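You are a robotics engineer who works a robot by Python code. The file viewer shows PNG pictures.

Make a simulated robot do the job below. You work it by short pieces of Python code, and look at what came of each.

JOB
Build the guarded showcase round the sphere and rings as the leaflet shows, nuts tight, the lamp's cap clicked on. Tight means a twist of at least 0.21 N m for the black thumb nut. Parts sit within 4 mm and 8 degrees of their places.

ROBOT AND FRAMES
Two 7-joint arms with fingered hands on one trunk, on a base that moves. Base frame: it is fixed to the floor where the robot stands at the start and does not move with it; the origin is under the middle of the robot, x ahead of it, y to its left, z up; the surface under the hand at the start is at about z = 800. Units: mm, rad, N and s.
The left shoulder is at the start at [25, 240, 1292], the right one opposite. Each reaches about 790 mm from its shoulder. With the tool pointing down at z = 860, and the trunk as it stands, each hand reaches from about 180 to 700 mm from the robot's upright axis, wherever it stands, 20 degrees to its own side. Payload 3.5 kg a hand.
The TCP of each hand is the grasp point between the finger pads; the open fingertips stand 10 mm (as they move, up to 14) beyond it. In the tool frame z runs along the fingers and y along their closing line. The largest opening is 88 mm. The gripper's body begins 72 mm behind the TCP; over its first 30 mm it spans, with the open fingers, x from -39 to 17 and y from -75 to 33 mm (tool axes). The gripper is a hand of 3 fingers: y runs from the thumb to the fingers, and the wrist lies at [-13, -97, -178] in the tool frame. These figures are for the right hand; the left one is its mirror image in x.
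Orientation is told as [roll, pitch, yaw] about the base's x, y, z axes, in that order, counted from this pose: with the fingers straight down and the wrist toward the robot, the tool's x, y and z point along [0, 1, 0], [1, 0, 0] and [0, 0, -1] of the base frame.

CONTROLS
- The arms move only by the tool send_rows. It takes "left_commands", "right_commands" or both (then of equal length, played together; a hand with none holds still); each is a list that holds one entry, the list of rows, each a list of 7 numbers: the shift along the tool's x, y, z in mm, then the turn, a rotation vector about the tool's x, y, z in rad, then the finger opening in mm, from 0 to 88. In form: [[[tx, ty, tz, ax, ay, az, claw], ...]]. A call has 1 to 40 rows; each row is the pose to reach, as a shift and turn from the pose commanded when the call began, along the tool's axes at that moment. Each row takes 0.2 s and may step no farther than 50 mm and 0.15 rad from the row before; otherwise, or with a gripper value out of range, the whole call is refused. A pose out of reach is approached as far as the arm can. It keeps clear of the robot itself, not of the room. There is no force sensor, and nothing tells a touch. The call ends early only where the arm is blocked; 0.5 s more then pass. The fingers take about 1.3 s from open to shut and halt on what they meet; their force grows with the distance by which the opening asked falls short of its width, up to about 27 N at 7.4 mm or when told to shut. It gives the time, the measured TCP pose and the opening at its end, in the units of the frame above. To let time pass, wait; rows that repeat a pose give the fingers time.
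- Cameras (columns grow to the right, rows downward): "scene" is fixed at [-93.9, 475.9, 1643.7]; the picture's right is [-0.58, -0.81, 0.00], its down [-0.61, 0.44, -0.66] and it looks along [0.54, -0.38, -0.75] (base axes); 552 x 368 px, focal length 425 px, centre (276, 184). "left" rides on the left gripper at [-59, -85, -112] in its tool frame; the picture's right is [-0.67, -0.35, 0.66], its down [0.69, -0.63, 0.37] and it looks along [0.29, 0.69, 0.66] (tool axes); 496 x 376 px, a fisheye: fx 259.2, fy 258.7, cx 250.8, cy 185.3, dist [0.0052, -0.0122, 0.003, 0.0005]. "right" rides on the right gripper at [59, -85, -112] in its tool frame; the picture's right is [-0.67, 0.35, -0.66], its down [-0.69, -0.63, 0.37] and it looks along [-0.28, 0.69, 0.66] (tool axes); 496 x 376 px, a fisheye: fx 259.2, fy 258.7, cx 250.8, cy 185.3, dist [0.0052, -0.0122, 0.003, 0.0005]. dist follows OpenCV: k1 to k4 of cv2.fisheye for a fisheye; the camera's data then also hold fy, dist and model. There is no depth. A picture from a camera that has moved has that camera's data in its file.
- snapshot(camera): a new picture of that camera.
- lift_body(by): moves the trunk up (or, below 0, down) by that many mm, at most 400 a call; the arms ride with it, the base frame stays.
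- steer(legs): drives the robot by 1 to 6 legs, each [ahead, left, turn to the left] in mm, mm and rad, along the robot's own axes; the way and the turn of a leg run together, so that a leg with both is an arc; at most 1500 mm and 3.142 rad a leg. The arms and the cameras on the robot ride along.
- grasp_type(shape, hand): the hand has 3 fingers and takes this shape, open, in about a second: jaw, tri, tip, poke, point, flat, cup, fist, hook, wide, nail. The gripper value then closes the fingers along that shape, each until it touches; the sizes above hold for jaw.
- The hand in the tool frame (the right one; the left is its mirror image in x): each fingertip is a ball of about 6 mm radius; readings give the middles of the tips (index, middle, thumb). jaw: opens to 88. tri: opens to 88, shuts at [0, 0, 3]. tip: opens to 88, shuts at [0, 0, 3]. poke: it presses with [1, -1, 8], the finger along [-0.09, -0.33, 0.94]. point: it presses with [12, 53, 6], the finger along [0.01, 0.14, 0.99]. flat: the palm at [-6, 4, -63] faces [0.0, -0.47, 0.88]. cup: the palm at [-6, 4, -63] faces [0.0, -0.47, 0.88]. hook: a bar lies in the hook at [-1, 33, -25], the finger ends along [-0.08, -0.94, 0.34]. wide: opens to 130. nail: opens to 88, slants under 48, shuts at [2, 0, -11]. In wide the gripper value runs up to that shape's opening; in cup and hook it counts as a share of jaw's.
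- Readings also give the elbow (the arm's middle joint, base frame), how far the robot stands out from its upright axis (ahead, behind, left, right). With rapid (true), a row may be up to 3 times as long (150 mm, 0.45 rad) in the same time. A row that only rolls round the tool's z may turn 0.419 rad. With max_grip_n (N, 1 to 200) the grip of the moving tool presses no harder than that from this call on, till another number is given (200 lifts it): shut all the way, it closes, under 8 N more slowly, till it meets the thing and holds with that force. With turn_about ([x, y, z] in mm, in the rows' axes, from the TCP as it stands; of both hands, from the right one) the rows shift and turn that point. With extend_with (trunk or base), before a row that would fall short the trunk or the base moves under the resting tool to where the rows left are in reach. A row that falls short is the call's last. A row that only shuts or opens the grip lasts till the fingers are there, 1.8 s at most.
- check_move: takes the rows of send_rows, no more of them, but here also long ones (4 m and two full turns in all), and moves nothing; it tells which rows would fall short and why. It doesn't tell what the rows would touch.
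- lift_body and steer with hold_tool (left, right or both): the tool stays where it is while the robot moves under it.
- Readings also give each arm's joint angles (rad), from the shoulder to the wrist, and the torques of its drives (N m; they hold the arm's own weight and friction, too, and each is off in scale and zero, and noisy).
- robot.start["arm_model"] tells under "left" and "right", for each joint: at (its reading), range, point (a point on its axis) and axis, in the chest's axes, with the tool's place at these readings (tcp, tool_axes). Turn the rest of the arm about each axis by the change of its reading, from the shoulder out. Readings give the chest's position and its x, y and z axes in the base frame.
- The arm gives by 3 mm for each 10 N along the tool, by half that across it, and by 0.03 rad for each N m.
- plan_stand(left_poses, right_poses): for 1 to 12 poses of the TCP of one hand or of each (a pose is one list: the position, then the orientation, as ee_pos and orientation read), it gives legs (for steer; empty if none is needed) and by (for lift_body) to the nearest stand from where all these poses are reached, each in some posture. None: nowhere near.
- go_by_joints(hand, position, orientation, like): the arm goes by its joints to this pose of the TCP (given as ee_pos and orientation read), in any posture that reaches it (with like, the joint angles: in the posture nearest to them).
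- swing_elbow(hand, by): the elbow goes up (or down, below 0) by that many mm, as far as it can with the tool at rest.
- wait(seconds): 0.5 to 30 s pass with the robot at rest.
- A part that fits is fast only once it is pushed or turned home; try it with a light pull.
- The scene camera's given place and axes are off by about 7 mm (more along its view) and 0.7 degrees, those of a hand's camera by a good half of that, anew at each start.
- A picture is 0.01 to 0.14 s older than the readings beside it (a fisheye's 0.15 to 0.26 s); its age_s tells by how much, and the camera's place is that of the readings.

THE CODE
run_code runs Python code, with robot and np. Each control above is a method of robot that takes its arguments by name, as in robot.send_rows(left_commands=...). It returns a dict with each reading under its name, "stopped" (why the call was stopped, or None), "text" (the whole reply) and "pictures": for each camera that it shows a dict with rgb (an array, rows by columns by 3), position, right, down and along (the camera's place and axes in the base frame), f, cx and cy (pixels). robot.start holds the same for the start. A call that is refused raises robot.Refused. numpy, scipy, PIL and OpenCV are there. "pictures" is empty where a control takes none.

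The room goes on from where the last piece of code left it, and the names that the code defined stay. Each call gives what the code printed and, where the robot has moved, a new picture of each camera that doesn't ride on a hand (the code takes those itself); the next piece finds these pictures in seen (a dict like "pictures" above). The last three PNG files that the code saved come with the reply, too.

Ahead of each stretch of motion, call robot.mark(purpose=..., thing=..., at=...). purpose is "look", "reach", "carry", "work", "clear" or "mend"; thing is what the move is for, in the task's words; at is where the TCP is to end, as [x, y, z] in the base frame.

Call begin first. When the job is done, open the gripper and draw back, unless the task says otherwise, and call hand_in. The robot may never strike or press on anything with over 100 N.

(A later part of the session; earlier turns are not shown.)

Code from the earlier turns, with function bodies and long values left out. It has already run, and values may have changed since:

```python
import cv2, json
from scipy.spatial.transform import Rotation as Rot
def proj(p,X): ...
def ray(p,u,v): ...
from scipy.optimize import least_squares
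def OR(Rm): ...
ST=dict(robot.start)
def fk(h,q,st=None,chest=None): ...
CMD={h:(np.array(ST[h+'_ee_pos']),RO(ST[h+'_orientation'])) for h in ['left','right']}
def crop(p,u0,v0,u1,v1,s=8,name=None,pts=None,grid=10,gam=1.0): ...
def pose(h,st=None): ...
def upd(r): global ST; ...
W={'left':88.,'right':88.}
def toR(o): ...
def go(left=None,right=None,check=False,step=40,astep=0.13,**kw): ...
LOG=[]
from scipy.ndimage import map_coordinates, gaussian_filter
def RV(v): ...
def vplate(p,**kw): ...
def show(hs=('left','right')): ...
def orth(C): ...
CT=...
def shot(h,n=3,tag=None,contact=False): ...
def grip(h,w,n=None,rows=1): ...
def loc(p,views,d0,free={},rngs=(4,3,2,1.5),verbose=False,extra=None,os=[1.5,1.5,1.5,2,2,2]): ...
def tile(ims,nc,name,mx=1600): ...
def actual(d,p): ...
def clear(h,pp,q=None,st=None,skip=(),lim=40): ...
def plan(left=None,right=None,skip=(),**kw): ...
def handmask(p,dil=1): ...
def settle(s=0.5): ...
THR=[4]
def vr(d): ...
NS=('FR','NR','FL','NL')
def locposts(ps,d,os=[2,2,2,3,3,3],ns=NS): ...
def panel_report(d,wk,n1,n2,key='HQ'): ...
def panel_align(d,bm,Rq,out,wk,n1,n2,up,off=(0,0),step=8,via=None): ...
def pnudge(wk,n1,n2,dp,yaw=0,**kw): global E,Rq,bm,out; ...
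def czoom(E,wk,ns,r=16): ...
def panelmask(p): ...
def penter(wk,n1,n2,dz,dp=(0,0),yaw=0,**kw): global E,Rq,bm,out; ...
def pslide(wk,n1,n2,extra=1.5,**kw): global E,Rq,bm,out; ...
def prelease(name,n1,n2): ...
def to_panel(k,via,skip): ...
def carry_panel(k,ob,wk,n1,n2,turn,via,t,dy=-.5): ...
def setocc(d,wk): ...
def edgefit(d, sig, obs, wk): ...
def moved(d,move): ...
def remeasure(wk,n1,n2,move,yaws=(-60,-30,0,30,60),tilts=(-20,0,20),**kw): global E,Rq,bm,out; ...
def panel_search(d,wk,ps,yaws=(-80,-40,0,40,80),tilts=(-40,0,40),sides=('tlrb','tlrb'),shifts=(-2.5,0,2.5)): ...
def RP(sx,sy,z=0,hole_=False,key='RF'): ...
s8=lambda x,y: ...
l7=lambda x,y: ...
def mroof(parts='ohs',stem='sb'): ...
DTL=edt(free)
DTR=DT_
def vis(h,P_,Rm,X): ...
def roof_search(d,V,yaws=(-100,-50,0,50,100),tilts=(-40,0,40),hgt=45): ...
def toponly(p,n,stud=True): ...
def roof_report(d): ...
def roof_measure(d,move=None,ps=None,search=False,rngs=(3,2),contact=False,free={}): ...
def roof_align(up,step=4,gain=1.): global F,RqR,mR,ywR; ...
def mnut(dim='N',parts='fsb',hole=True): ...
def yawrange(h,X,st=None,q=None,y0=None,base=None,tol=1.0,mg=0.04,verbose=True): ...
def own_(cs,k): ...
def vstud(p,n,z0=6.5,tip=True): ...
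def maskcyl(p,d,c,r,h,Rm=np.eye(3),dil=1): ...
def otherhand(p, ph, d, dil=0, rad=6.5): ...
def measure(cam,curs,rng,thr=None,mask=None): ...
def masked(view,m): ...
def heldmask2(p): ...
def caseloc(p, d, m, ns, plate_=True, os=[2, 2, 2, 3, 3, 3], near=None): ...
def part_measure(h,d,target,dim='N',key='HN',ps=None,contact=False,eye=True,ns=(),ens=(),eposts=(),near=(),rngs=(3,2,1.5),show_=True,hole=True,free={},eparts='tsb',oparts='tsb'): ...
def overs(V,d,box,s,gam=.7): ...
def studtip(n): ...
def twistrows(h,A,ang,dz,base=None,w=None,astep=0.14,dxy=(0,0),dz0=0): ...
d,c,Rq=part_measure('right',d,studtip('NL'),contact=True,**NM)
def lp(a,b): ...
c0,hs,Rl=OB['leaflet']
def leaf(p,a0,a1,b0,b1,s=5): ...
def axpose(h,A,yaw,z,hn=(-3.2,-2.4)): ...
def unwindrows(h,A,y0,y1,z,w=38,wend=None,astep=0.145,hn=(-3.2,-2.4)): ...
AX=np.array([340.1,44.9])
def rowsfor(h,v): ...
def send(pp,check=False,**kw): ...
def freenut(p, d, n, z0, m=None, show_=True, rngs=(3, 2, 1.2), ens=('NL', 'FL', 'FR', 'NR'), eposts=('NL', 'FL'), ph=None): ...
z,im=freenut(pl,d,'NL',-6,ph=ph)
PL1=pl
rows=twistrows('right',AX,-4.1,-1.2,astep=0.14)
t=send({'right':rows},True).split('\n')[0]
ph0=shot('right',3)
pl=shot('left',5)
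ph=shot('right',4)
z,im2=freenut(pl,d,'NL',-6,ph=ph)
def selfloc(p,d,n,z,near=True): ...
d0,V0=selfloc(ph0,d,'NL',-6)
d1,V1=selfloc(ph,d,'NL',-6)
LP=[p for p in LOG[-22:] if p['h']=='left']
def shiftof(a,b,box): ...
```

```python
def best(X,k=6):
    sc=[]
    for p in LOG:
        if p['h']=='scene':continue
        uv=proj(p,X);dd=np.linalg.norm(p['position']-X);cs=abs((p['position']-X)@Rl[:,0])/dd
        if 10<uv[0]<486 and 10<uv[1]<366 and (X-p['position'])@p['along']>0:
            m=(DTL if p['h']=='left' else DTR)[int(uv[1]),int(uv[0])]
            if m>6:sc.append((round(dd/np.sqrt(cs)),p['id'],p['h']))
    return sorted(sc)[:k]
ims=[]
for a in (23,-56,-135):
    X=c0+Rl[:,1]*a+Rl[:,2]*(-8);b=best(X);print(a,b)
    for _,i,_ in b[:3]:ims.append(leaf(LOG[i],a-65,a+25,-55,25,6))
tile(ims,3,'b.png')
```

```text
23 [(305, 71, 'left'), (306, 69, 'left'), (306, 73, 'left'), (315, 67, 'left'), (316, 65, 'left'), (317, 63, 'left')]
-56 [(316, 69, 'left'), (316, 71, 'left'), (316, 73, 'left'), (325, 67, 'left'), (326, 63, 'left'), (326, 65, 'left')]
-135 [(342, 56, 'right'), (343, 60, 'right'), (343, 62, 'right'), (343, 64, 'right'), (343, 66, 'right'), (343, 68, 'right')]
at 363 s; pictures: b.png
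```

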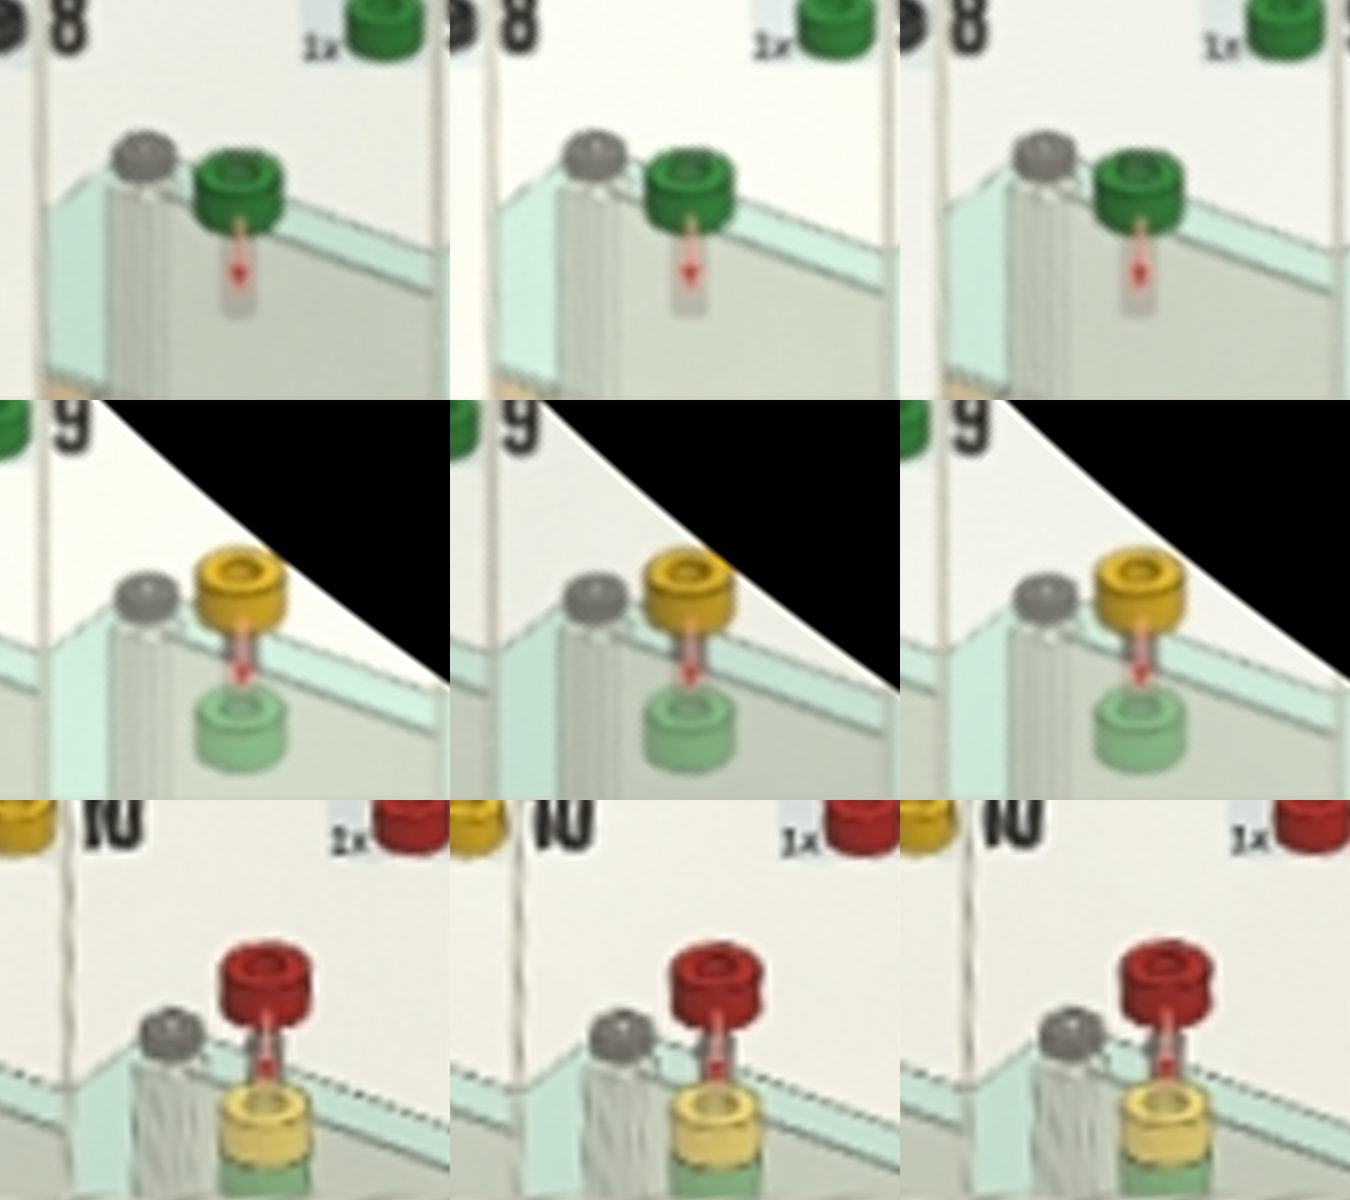

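```python
for p in [q for q in LOG[-22:] if q['h']=='right']:
    st=p['st'];Rc=p['cmd'][1];rr=Rot.from_matrix(p['Rt']@Rc.T).as_rotvec()*1000;Rk=orth(p['raw'][1])@CT['right'][1].T;rk=Rot.from_matrix(Rk@Rc.T).as_rotvec()*1000
    pf,Rf,_=fk('right',st['right_joint angles'],st);rf=Rot.from_matrix(Rf@Rc.T).as_rotvec()*1000
    print(p['id'],st['t'],'w',st['right_width'],'yaw',round(OR(Rc)[2],2),'read',np.round(rr),'camread',np.round(rk),'fk',np.round(rf),'tau',st['right_joint torques'],p.get('age_s'))
print(ST['text'])
```

```text
259 321.9 w 43.6 yaw 1.1 read [-3.  1.  1.] camread [-0.  0.  2.] fk [-0. -2.  2.] tau [10.12, 7.79, 4.62, 2.1, 0.18, 0.2, 0.06] 0.159
260 324.8 w 21.1 yaw 1.1 read [-3.  1.  1.] camread [-1.  1.  2.] fk [ 1. -1. -1.] tau [10.5, 7.56, 3.6, 2.44, 0.13, 0.18, 0.14] 0.17
261 331.4 w 21.7 yaw 3.1 read [-0. -3. -2.] camread [-2. -1. -1.] fk [ 1. -3. -1.] tau [12.1, 1.78, 5.04, 1.65, 0.27, 0.12, 0.11] 0.183
263 332.7 w 21.7 yaw 3.1 read [ 3.  1. -1.] camread [ 2. -1. -1.] fk [ 2. -2. -0.] tau [12.37, 2.28, 4.85, 2.4, 0.27, 0.13, 0.06] 0.17
265 334.2 w 21.7 yaw 3.1 read [ 3.  1. -1.] camread [ 2. -0.  0.] fk [ 2. -3.  0.] tau [12.08, 1.81, 4.9, 2.04, 0.3, 0.15, 0.09] 0.184
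267 335.7 w 22.2 yaw 3.1 read [ 5.  1. -1.] camread [ 1. -0.  1.] fk [ 3. -2.  0.] tau [10.56, 1.74, 3.42, 1.29, -0.16, 0.03, -0.02] 0.164
269 339.0 w 21.1 yaw 1.53 read [-0.  5.  5.] camread [2. 5. 6.] fk [1. 3. 7.] tau [8.94, 2.18, 4.25, 2.0, -0.19, 0.06, 0.07] 0.174
271 343.5 w 21.8 yaw -0.22 read [-3. -4. -0.] camread [-5. -2.  1.] fk [-2. -6. -0.] tau [7.46, -0.58, 3.53, 1.71, -0.08, -0.09, 0.08] 0.185
274 345.4 w 38.3 yaw -0.22 read [-4. -1. -3.] camread [-3. -2. -1.] fk [-4. -3. -3.] tau [8.15, -1.79, 3.98, 2.78, -0.35, -0.32, 0.14] 0.181
276 353.7 w 38.3 yaw -2.08 read [-3.  2.  1.] camread [-3.  2.  0.] fk [-3.  0.  3.] tau [11.34, 3.04, 4.16, 0.29, 0.02, -0.08, 0.07] 0.161
277 361.6 w 18.4 yaw 0.1 read [ 3. -5.  2.] camread [ 2. -3.  2.] fk [ 3. -5.  2.] tau [9.67, 1.03, 4.66, 1.43, -0.14, -0.14, 0.07] 0.178
279 363.4 w 36.9 yaw 0.1 read [ 2. -2.  3.] camread [ 1. -4.  4.] fk [ 1. -7.  5.] tau [9.87, 1.6, 5.21, 1.86, -0.41, -0.26, 0.08] 0.168
t: 363.4
left_ee_pos: [498.5, 195.9, 1025.1]
left_orientation: [-0.004, -0.277, -1.466]
left_width: 43.4
left_shape: jaw
left_fingertips: [[-4.5, 27.2, 2.4], [9.1, 28.0, 3.4], [0.3, -28.9, 2.8]]
left_joint angles: [0.96, 1.058, -1.054, 1.328, 2.679, -1.253, -1.077]
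left_joint torques: [18.9, 5.6, 5.85, 0.5, 0.55, 0.14, -0.2]
left_elbow: [222.9, 418.3, 1231.6]
right_ee_pos: [341.9, 48.9, 979.3]
right_orientation: [0.002, -0.002, 0.103]
right_width: 36.9
right_shape: jaw
right_fingertips: [[4.7, 25.1, 3.1], [-10.5, 24.9, 4.1], [-1.3, -25.4, 2.5]]
right_joint angles: [1.243, 0.213, -1.501, 1.918, 1.267, -2.122, 2.613]
right_joint torques: [9.87, 1.6, 5.21, 1.86, -0.41, -0.26, 0.08]
right_elbow: [340.3, -247.3, 1189.8]
trunk travel left (down, up): [-364.0, 90.0]
robot x, y, heading: [17.4, -50.5, 0.055]
stands out: [555.0, 246.0, 521.0, 302.0]
chest position: [-5.3, -48.5, 1290.1]
chest axes: [[0.9984, 0.0502, -0.0257], [-0.0503, 0.9987, -0.0015], [0.0256, 0.0027, 0.9997]]
at 363 s; pictures: none, as the robot has not moved
```

```python
import time
def yawerr(h): return float(Rot.from_matrix(pose(h)[1]@CMD[h][1].T).as_rotvec()[2]*1000)
def relrot(a,b,mask):
    # turn of the camera between two pictures from nearly the same place, about the vertical (mrad), from the background
    ga=cv2.cvtColor(a['rgb'],cv2.COLOR_RGB2GRAY);gb=cv2.cvtColor(b['rgb'],cv2.COLOR_RGB2GRAY)
    gb=np.clip(gb.astype(float)*np.median(ga[~mask])/np.median(gb[~mask]),0,255).astype(np.uint8)
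    m=(~cv2.dilate(mask.astype(np.uint8),np.ones((25,25),np.uint8)).astype(bool));vv,uu=np.mgrid[:376,:496];m&=np.hypot(uu-250.8,vv-185.3)<270
    pts=cv2.goodFeaturesToTrack(ga,200,0.02,7,mask=m.astype(np.uint8));q,ok,_=cv2.calcOpticalFlowPyrLK(ga,gb,pts,None,winSize=(13,13),maxLevel=2)
    pts=pts[ok[:,0]>0,0];q=q[ok[:,0]>0,0];Ra=np.array([ray(a,*x) for x in pts]);Rb=np.array([ray(a,*x) for x in q])
    dd=np.where(Ra[:,2]<-0.2,np.clip((a['position'][2]-830)/np.maximum(-Ra[:,2],.2),150,1200),1200.)
    def f(x):
        X=Ra*dd[:,None]-x[3:];X/=np.linalg.norm(X,axis=1)[:,None];return np.r_[(Rb@RV(x[:3]/1000).T-X).ravel()*1000,x[3:]/3]
    s=least_squares(f,np.zeros(6),loss='cauchy',f_scale=.7);return s.x
def stroke(h,A,y0,y1,z,dz,N=16,hn=(-3.2,-2.4),au=0.25,at=0.145,wopen=40,release=True,unwind=True):
    if unwind:
        yc=OR(CMD[h][1])[2];yc+=2*np.pi*np.round((y1-yc)/2/np.pi)
        rows=unwindrows(h,A,yc,y0,z,w=wopen,astep=au,hn=hn);t=send({h:rows},True).split('\n')[0];assert 'every' in t,t
        send({h:rows},**(dict(rapid=True) if au>0.15 else {}))
        print('  unwound: pos-cmd',np.round(pose(h)[0]-CMD[h][0],1),'elbow',ST[h+'_elbow'])
    grip(h,0,N);e0=yawerr(h)
    rows=twistrows(h,A,y1-y0,dz,astep=at);t=send({h:rows},True).split('\n')[0];assert 'every' in t,t
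    send({h:rows+[rows[-1]]},**(dict(rapid=True) if at>0.15 else {}));e1=yawerr(h);w1=ST[h+'_width'];tq=ST[h+'_joint torques'];dp=pose(h)[0]-CMD[h][0]
    time.sleep(.3);pa=shot(h,2,contact=True)
    if not release:print('  twist read',round(e0),round(e1),'w',w1,tq,np.round(dp,1));return pa
    grip(h,wopen,200);e2=yawerr(h);time.sleep(.3);pb=shot(h,3);handmask(pa);handmask(pb)
    x=relrot(pa,pb,pa['mask']|pb['mask'])
    print('  twist read',round(e0),round(e1),round(e2),'w',w1,'pos-cmd',np.round(dp,1),'| camera turn on letting go',np.round(x,1),'\n  tau',tq,'->',ST[h+'_joint torques'],'q',ST[h+'_joint angles'])
    return pa,pb
print(np.round(relrot(ph0,ph,ph0['mask']|ph['mask']|(DTR<=0)),1))
pa,pb=stroke('right',AX,4.2,0.1,979.9,-0.9,au=0.2)
pl=shot('left',5);z,im3=freenut(pl,d,'NL',-7,ph=pb)
tile([im2,im3,crop(pa,200,190,290,280,7,gam=.7),crop(pb,200,190,290,280,7,gam=.7)],2,'a.png',mx=2000)
```

```text
[  2.8  -2.1 -16.9   0.4   0.1  -0.7]
  unwound: pos-cmd [-0.2  0.3  0.4] elbow [319.9, -139.2, 1242.8]
grip right 20.7 [[5.2, 12.3, 4.6], [-8.6, 15.1, 2.6], [-0.3, -21.4, 3.5]]
grip right 39.0 [[5.1, 26.4, 2.4], [-10.1, 26.1, 3.3], [0.1, -27.0, 2.9]]
  twist read -4 -1 -1 w 17.6 pos-cmd [ 0.4 -0.   0.4] | camera turn on letting go [-1.1  1.5  1.8  0.7  0.  -0.3] 
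  tau [9.79, 2.07, 5.14, 1.13, -0.37, -0.1, 0.09] -> [9.93, 2.02, 5.23, 1.67, -0.39, -0.25, 0.1] q [1.306, 0.215, -1.546, 1.913, 1.288, -2.068, 2.642]
free nut bottom - tip [-0.19  0.06 -7.44]
at 378 s; pictures: scene, a.png
```

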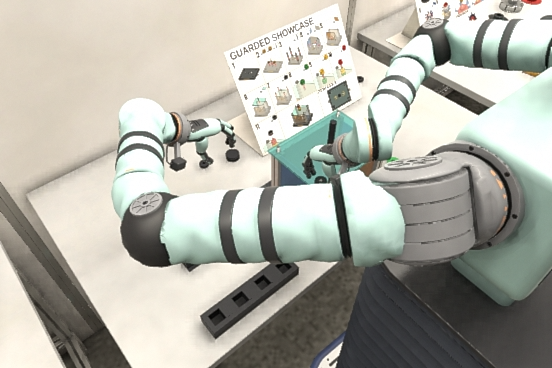

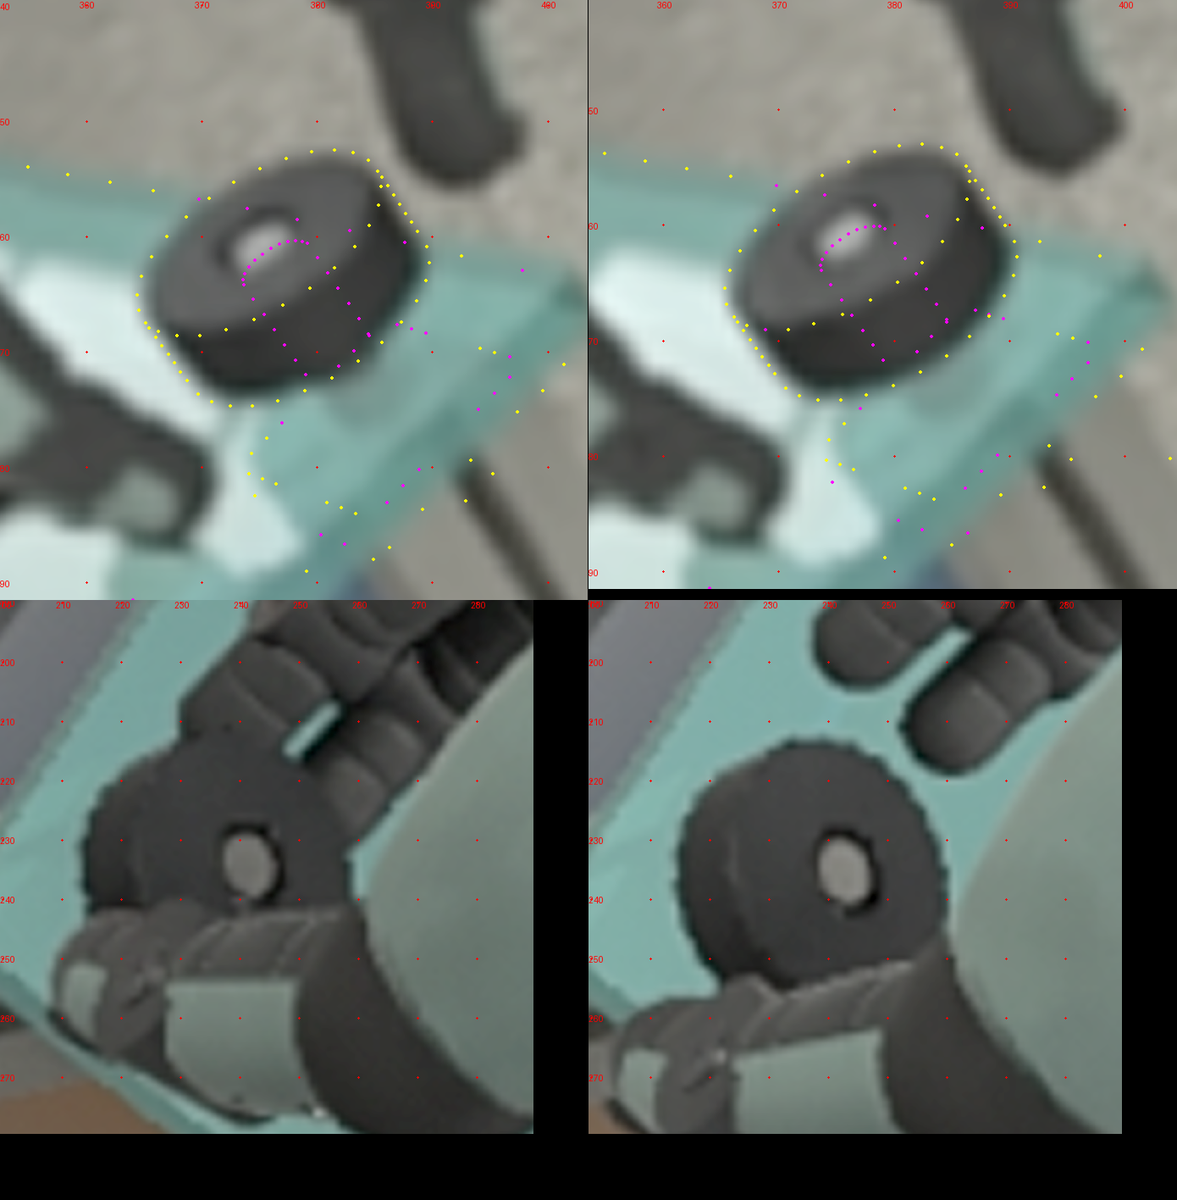

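```python
pa,pb=stroke('right',AX,4.2,0.1,978.9,-0.9,N=12,au=0.28,at=0.22)
pl=shot('left',5);z,im4=freenut(pl,d,'NL',-8,ph=pb)
tile([im3,im4,crop(pa,200,190,290,280,7,gam=.7),crop(pb,200,190,290,280,7,gam=.7)],2,'a.png',mx=2000)
```

```text
unwound: pos-cmd [-0.8 -0.6 -0.2] elbow [322.7, -141.1, 1247.1]
grip right 23.3 [[4.8, 14.5, 2.1], [-10.6, 14.2, 2.8], [-0.3, -19.7, 2.0]]
grip right 38.1 [[6.5, 26.4, 4.1], [-9.9, 25.1, 3.1], [-0.7, -27.4, 2.8]]
  twist read -1 -3 0 w 19.7 pos-cmd [-1.  -0.8 -1. ] | camera turn on letting go [-3.9  0.1  1.5  0.3 -0.  -0.2] 
  tau [10.0, 1.34, 5.54, 1.38, -0.36, -0.4, 0.03] -> [9.78, 1.31, 5.19, 1.86, -0.4, -0.25, 0.08] q [1.216, 0.211, -1.48, 1.918, 1.265, -2.154, 2.609]
free nut bottom - tip [-0.1   0.03 -8.19]
at 389 s; pictures: scene, a.png
```

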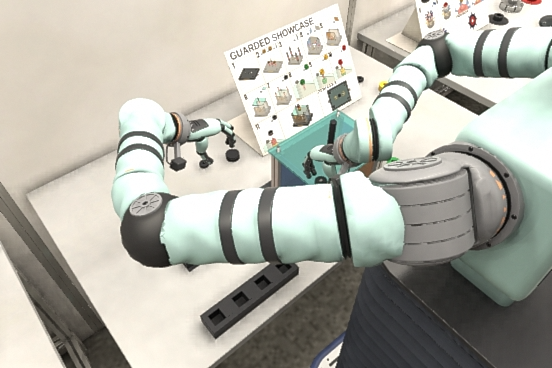

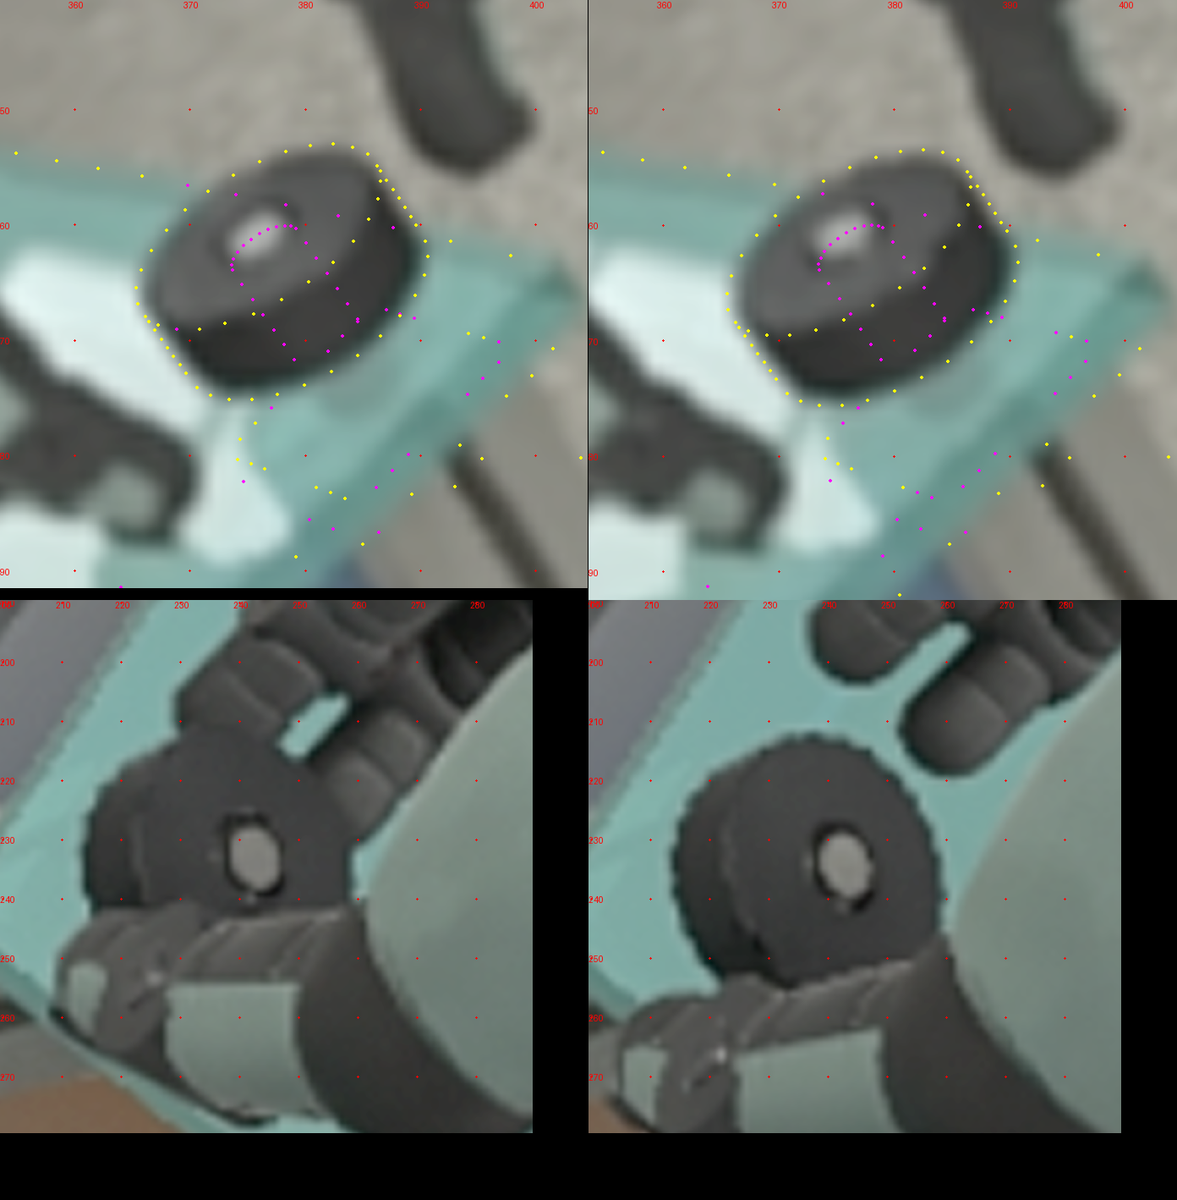

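```python
def fingerR(h,yaw,f=(0.01,0.14,0.99)):
    f=np.array(f,float)*[1 if h=='right' else -1,1,1];f/=np.linalg.norm(f);rv=np.cross(f,[0,0,1.]);return toR(yaw)@RV(rv/np.linalg.norm(rv)*np.arcsin(np.linalg.norm(rv)))
Rp=fingerR('right',0.9);tipT=np.array([12,53,0.]);print(Rp@[0.01,0.14,0.99],OR(Rp))
a0=np.deg2rad(215);S_=np.r_[AX+27*np.array([np.cos(a0),np.sin(a0)]),1003.]
p0,Rq=CMD['right']
wps=[(p0+[0,0,24],Rq,40,20),(S_-Rp@tipT+[0,0,6],Rp,40)]
ok,m=plan(right=wps)
if ok:
    go(right=wps)
    r=upd(robot.grasp_type(shape='point',hand='right'));print(r['text'].split('\nt:')[0][:300],ST['right_fingertips'],ST['right_width']);time.sleep(.3)
    pr=shot('right',4);pl=shot('left',4)
    tile([crop(pr,0,0,496,376,2,grid=0),crop(pl,300,0,496,148,5,grid=0)],2,'a.png',mx=1984)
```

```text
[ 0.  0. -1.] [-0.01  0.14  0.9 ]
9 rows: every row is in reach
  right elbow z min 1185 end [ 341.62 -356.63 1208.42] q [ 1.18  0.59 -1.37  2.29  1.25 -1.63  1.58] | clear {}
t 391.0
right cmd [ 294.74  -19.12 1016.54] [-0.01  0.14  0.9 ] read-cmd [-0.94  0.02  0.66] [ 1. -1. -1.] fk-cmd [-1.69 -0.89  0.13] w 39.1 
   elb [342.0, -358.4, 1209.7] q [1.185, 0.593, -1.37, 2.299, 1.25, -1.639, 1.597] tau [8.96, 3.23, 5.22, 1.48, -0.2, 0.08, 0.08]
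t: 392.6
left_ee_pos: [498.5, 195.8, 1025.1]
left_orientation: [-0.004, -0.277, -1.466]
left_width: 43.4
left_shape: jaw
left_fingertips: [[-4.5, 27.2, 2.4], [9.1, 28.0, 3.4], [0.3, -28.9, 2.8]]
left_joint angles: [0.962, 1.059, -1.052, 1.33, 2.681, -1.255, -1.075]
left_joint torques: [19.04, 5.62,  [[12.4, 54.5, -0.6], [-8.2, -7.8, -44.1], [15.9, 27.6, -22.1]] 0.2
at 393 s; pictures: scene, a.png
```

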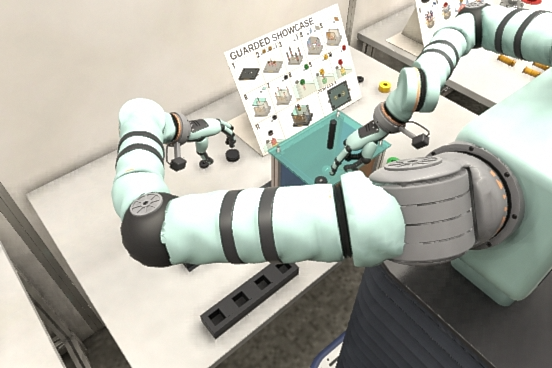

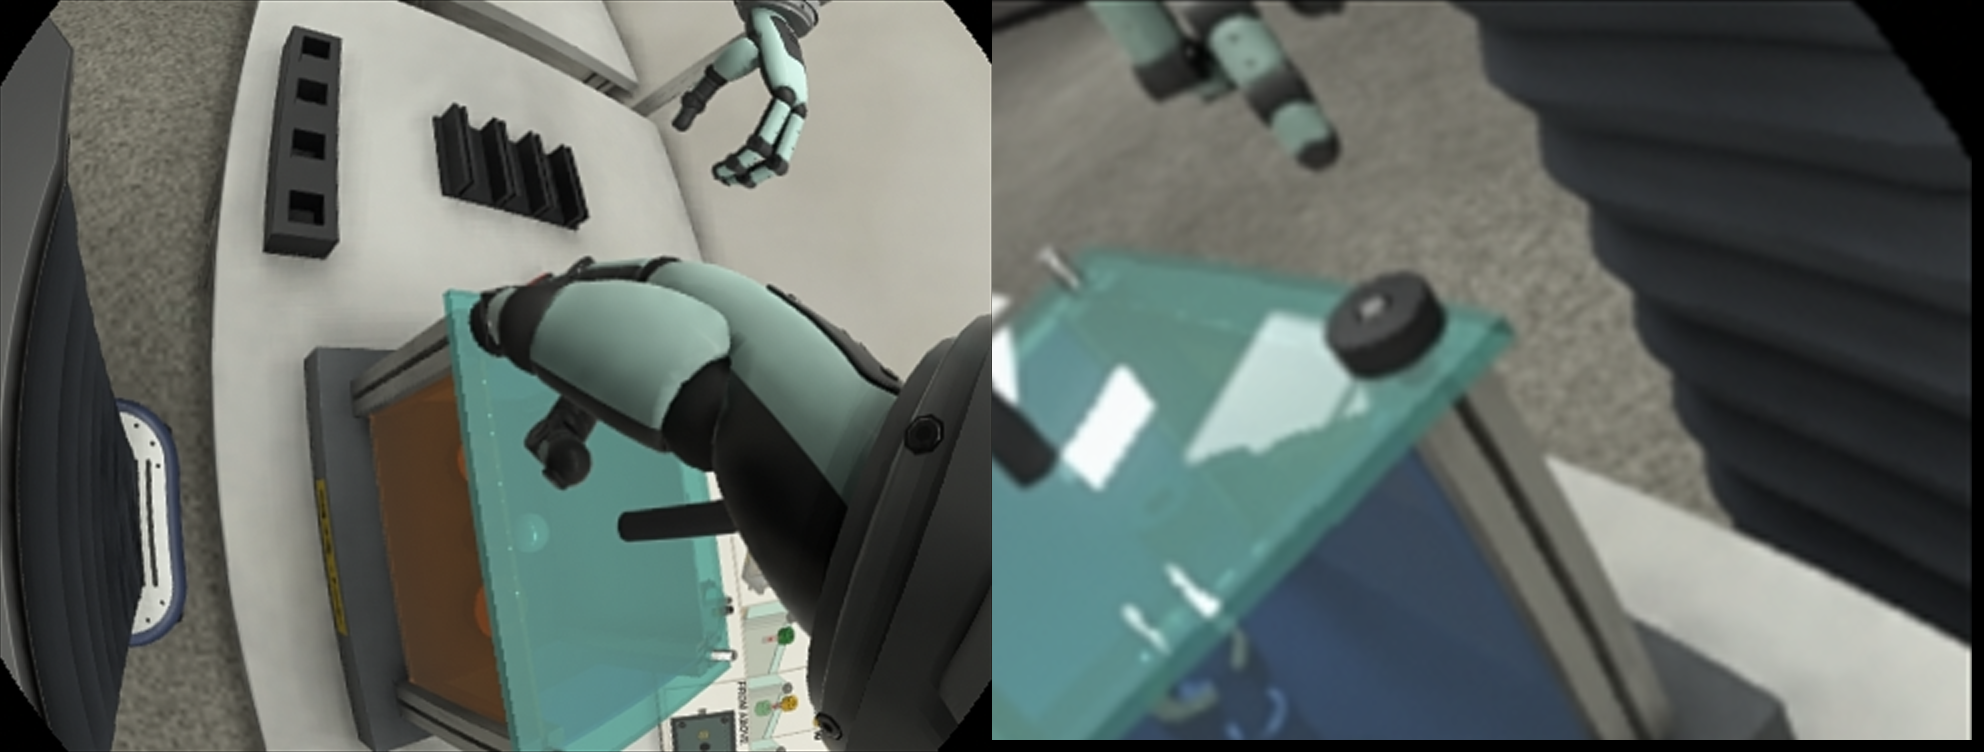

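```python
tipT=np.array([12.2,53.8,-0.3]);W['right']=88
def tippose(h,A,rho,a,z,Rp,tip): return (np.r_[A[:2]+rho*np.array([np.cos(a),np.sin(a)]),z]-Rp@tip,Rp,88.)
def orbit(h,A,a0,turns,z0,z1,Rp,tip,rho=16.,rin=None,rout=None,per=13):
    n=int(np.ceil(turns*per))+1;v=np.ones(n);v[0]=v[-1]=.5;s=np.cumsum(v)/v.sum();o=[]
    for k,a in enumerate(s):
        r=rho
        if rin:r+=(rin-rho)*max(0,1-(k+1)/3)
        if rout:r+=(rout-rho)*max(0,1-(n-1-k)/3)
        o.append(tippose(h,A,r,a0-2*np.pi*turns*a,z0+(z1-z0)*a,Rp,tip))
    return o
AXp=np.array([340.3,44.7])
down=[tippose('right',AXp,27,a0,z,Rp,tipT) for z in(1002,990,980,975,973.8)]
rows=down+orbit('right',AXp,a0,2,973.8,972.3,Rp,tipT,rin=27)
t=send({'right':rows},True).split('\n')[0];print(len(rows),t);clear('right',rows)
robot.mark(purpose='work',thing='black thumb nut',at=list(map(float,rows[-1][0])))
if 'every' in t:
    send({'right':rows});show(['right']);print(ST['right_fingertips']);time.sleep(.3)
    pl=shot('left',5);z,im5=freenut(pl,d,'NL',-10.5,rngs=(4,3,2,1.2))
    tile([im4,im5,crop(pl,330,10,430,110,7)],3,'a.png',mx=2000)
```

```text
32 every row is in reach
  right elbow z min 1180 end [ 331.61 -356.05 1181.03] q [ 1.1   0.56 -1.4   2.2   1.14 -1.56  1.5 ] | clear {'postNL': (38, 'knuckle', 23)}
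t 399.5
right cmd [303.59 -13.79 979.66] [-0.01  0.14  0.9 ] read-cmd [-1.69 -1.01 -0.46] [-1.  1.  1.] fk-cmd [-4.41 -1.75  0.57] w 0.2 
   elb [328.6, -357.4, 1180.3] q [1.098, 0.562, -1.407, 2.208, 1.131, -1.569, 1.508] tau [9.11, 2.88, 4.56, 1.95, -0.12, 0.2, 0.02]
[[11.3, 52.5, 1.4], [-8.3, -6.1, -48.5], [15.3, 26.0, -23.0]]
free nut bottom - tip [-0.85  0.28 -9.18]
at 399 s; pictures: scene, a.png
```

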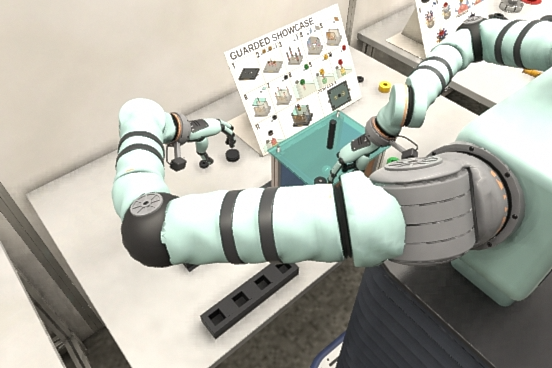

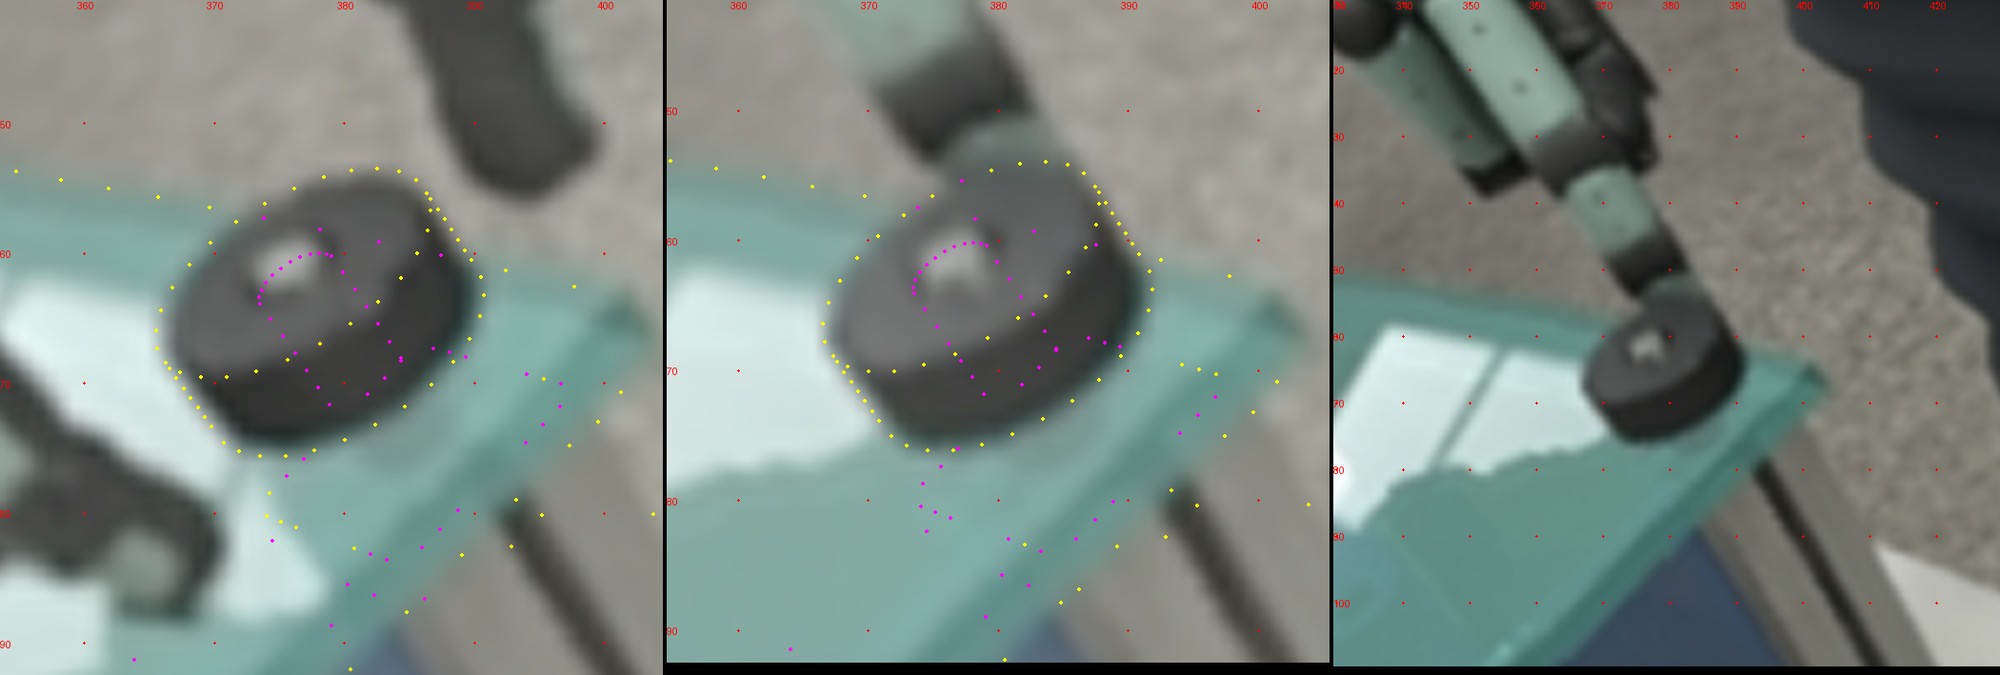

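```python
pl=shot('left',8);z,im5=freenut(pl,d,'NL',-9.5,rngs=(3,2,1.2))
pr=shot('right',4)
tile([im4,im5,crop(pr,200,110,320,230,6,gam=.6)],3,'a.png',mx=2000)
P_,Rm=pose('right');print(P_+Rm@np.array(ST['right_fingertips'][0])-np.r_[339.9,44.4,0])
```

```text
free nut bottom - tip [-0.88  0.29 -9.16]
[-14.67 -11.64 970.27]
at 399 s; pictures: a.png
```

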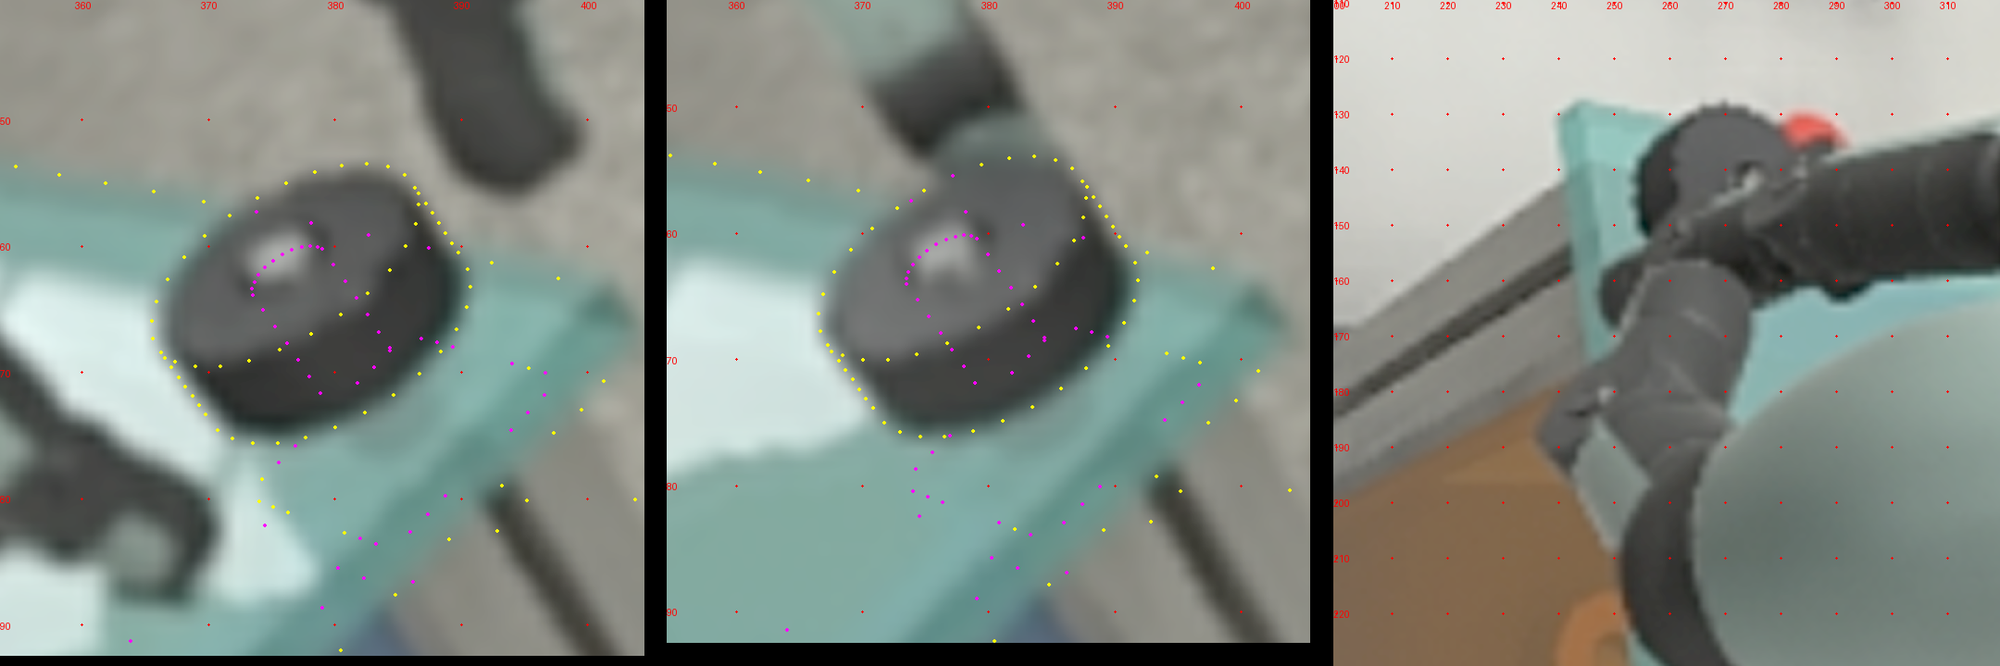

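```python
tipT=np.array([11.8,53.2,1.0])
rows=orbit('right',AXp,a0,1.1,973.0,972.8,Rp,tipT,rho=16.5,rout=26)
t=send({'right':rows},True).split('\n')[0];print(len(rows),t)
if 'every' in t:
    send({'right':rows});show(['right']);print(ST['right_fingertips']);time.sleep(.5)
    pl=shot('left',8);z,im6=freenut(pl,d,'NL',-10,rngs=(4,3,2,1.2));pr=shot('right',4)
    tile([im5,im6,crop(pr,200,110,320,230,6,gam=.6)],3,'a.png',mx=2000)
```

```text
16 every row is in reach
t 403.1
right cmd [290.86  -3.3  981.36] [-0.01  0.14  0.9 ] read-cmd [-0.86  0.2  -1.76] [-3.  2.  1.] fk-cmd [-2.83 -0.58  1.33] w 0.2 
   elb [330.6, -343.5, 1179.7] q [1.107, 0.511, -1.414, 2.21, 1.141, -1.623, 1.567] tau [9.59, 2.3, 4.87, 2.23, -0.31, 0.03, 0.09]
[[12.0, 51.7, 0.8], [-8.3, -6.1, -48.5], [15.3, 26.0, -23.0]]
free nut bottom - tip [-0.27  0.09 -9.12]
at 403 s; pictures: scene, a.png
```

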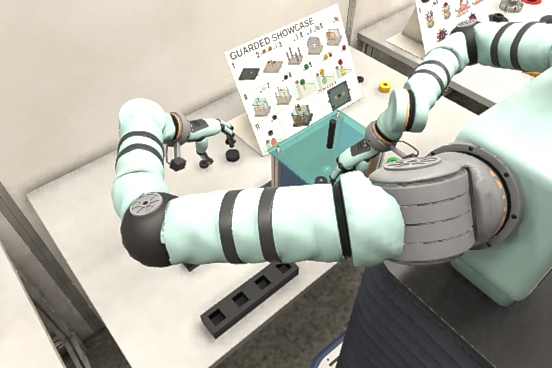

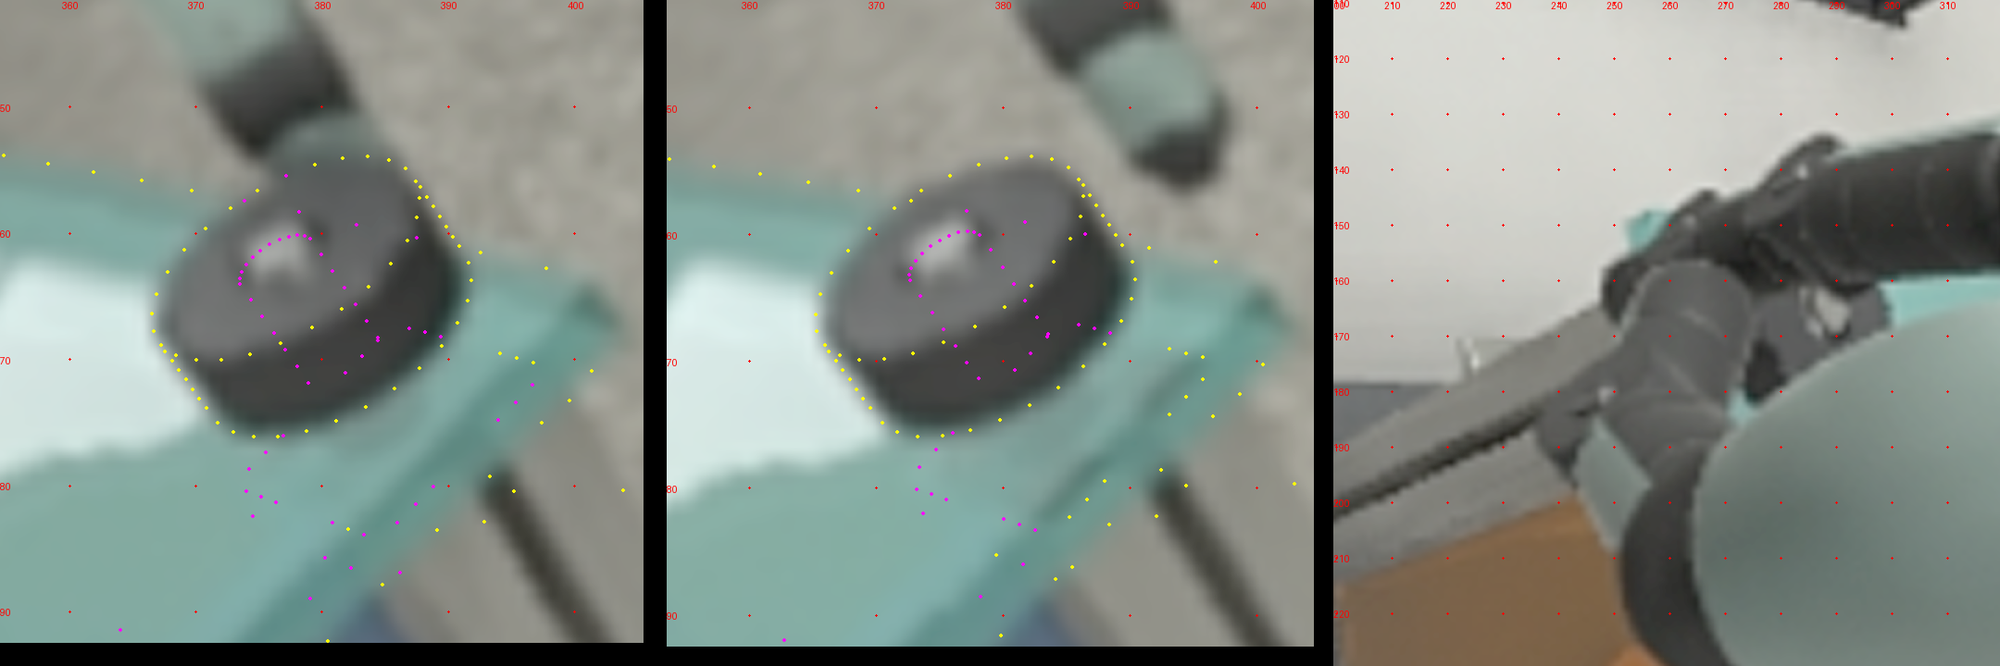

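```python
p0,Rq=CMD['right'];pj,Rj=axpose('right',AX,1.6,1004)
go(right=[(p0+[0,0,24],Rq,88,20),(pj,Rj,88)])
r=upd(robot.grasp_type(shape='jaw',hand='right'));print(ST['right_fingertips'],ST['right_width'])
zt=978.3-9.1+7.8
pj2,Rj2=axpose('right',AX,2.4,995);pj3,Rj3=axpose('right',AX,2.9,zt)
ok,m=plan(right=[(pj2,Rj2,50),(pj3,Rj3,42)])
go(right=[(pj2,Rj2,50),(pj3,Rj3,42)])
pg=shot('right',4)
pa=stroke('right',AX,2.9,1.5,zt,-0.2,N=16,unwind=False,release=False)
show(['right']);print(ST['right_fingertips'])
tile([crop(pg,200,190,290,280,7,gam=.7),crop(pa,200,190,290,280,7,gam=.7)],2,'a.png',mx=2000)
```

```text
t 405.2
right cmd [ 336.83   47.21 1004.  ] [0.  0.  1.6] read-cmd [-0.33  0.29  0.1 ] [ 6.  1. -3.] fk-cmd [-2.19  0.04  1.84] w 0.2 
   elb [340.2, -337.3, 1200.6] q [1.169, 0.517, -1.304, 1.904, 1.464, -1.052, 0.335] tau [10.53, 3.22, 5.54, 1.63, -0.11, 0.38, 0.13]
[[6.6, 49.7, 1.7], [-9.5, 41.9, 4.2], [1.9, -45.3, 2.8]] 79.2
11 rows: every row is in reach
  right elbow z min 1196 end [ 342.76 -237.73 1197.11] q [ 1.26  0.2  -1.3   1.26  2.44 -1.78 -1.08] | clear {'stem': (28, 'cam', 10), 'postNL': (38, 'thumbroot', 10)}
t 409.2
right cmd [337.    42.37 977.  ] [0.  0.  2.9] read-cmd [-1.    0.53 -0.1 ] [1. 3. 5.] fk-cmd [-2.71  1.29  2.36] w 52.6 
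   elb [340.4, -240.6, 1197.1] q [1.253, 0.206, -1.293, 1.286, 2.433, -1.775, -1.068] tau [12.44, 2.81, 4.97, 1.47, 0.31, 0.03, 0.14]
grip right 21.7 [[4.1, 11.9, 3.0], [-9.7, 13.4, 2.8], [0.5, -23.3, 2.4]]
  twist read 3 6 w 17.2 [11.21, 3.86, 5.78, 1.79, -0.22, 0.08, 0.14] [ 0.3 -0.2  0. ]
t 414.1
right cmd [337.08  47.52 976.8 ] [0.  0.  1.5] read-cmd [ 0.32 -0.22  0.  ] [3. 2. 6.] fk-cmd [-2.47  0.2   1.76] w 17.2 
   elb [333.8, -335.7, 1181.7] q [1.121, 0.499, -1.351, 1.89, 1.314, -1.021, 0.457] tau [11.21, 3.86, 5.78, 1.79, -0.22, 0.08, 0.14]
[[5.5, 9.7, 3.2], [-9.4, 12.9, 3.5], [0.1, -20.0, 1.9]]
at 414 s; pictures: scene, a.png
```

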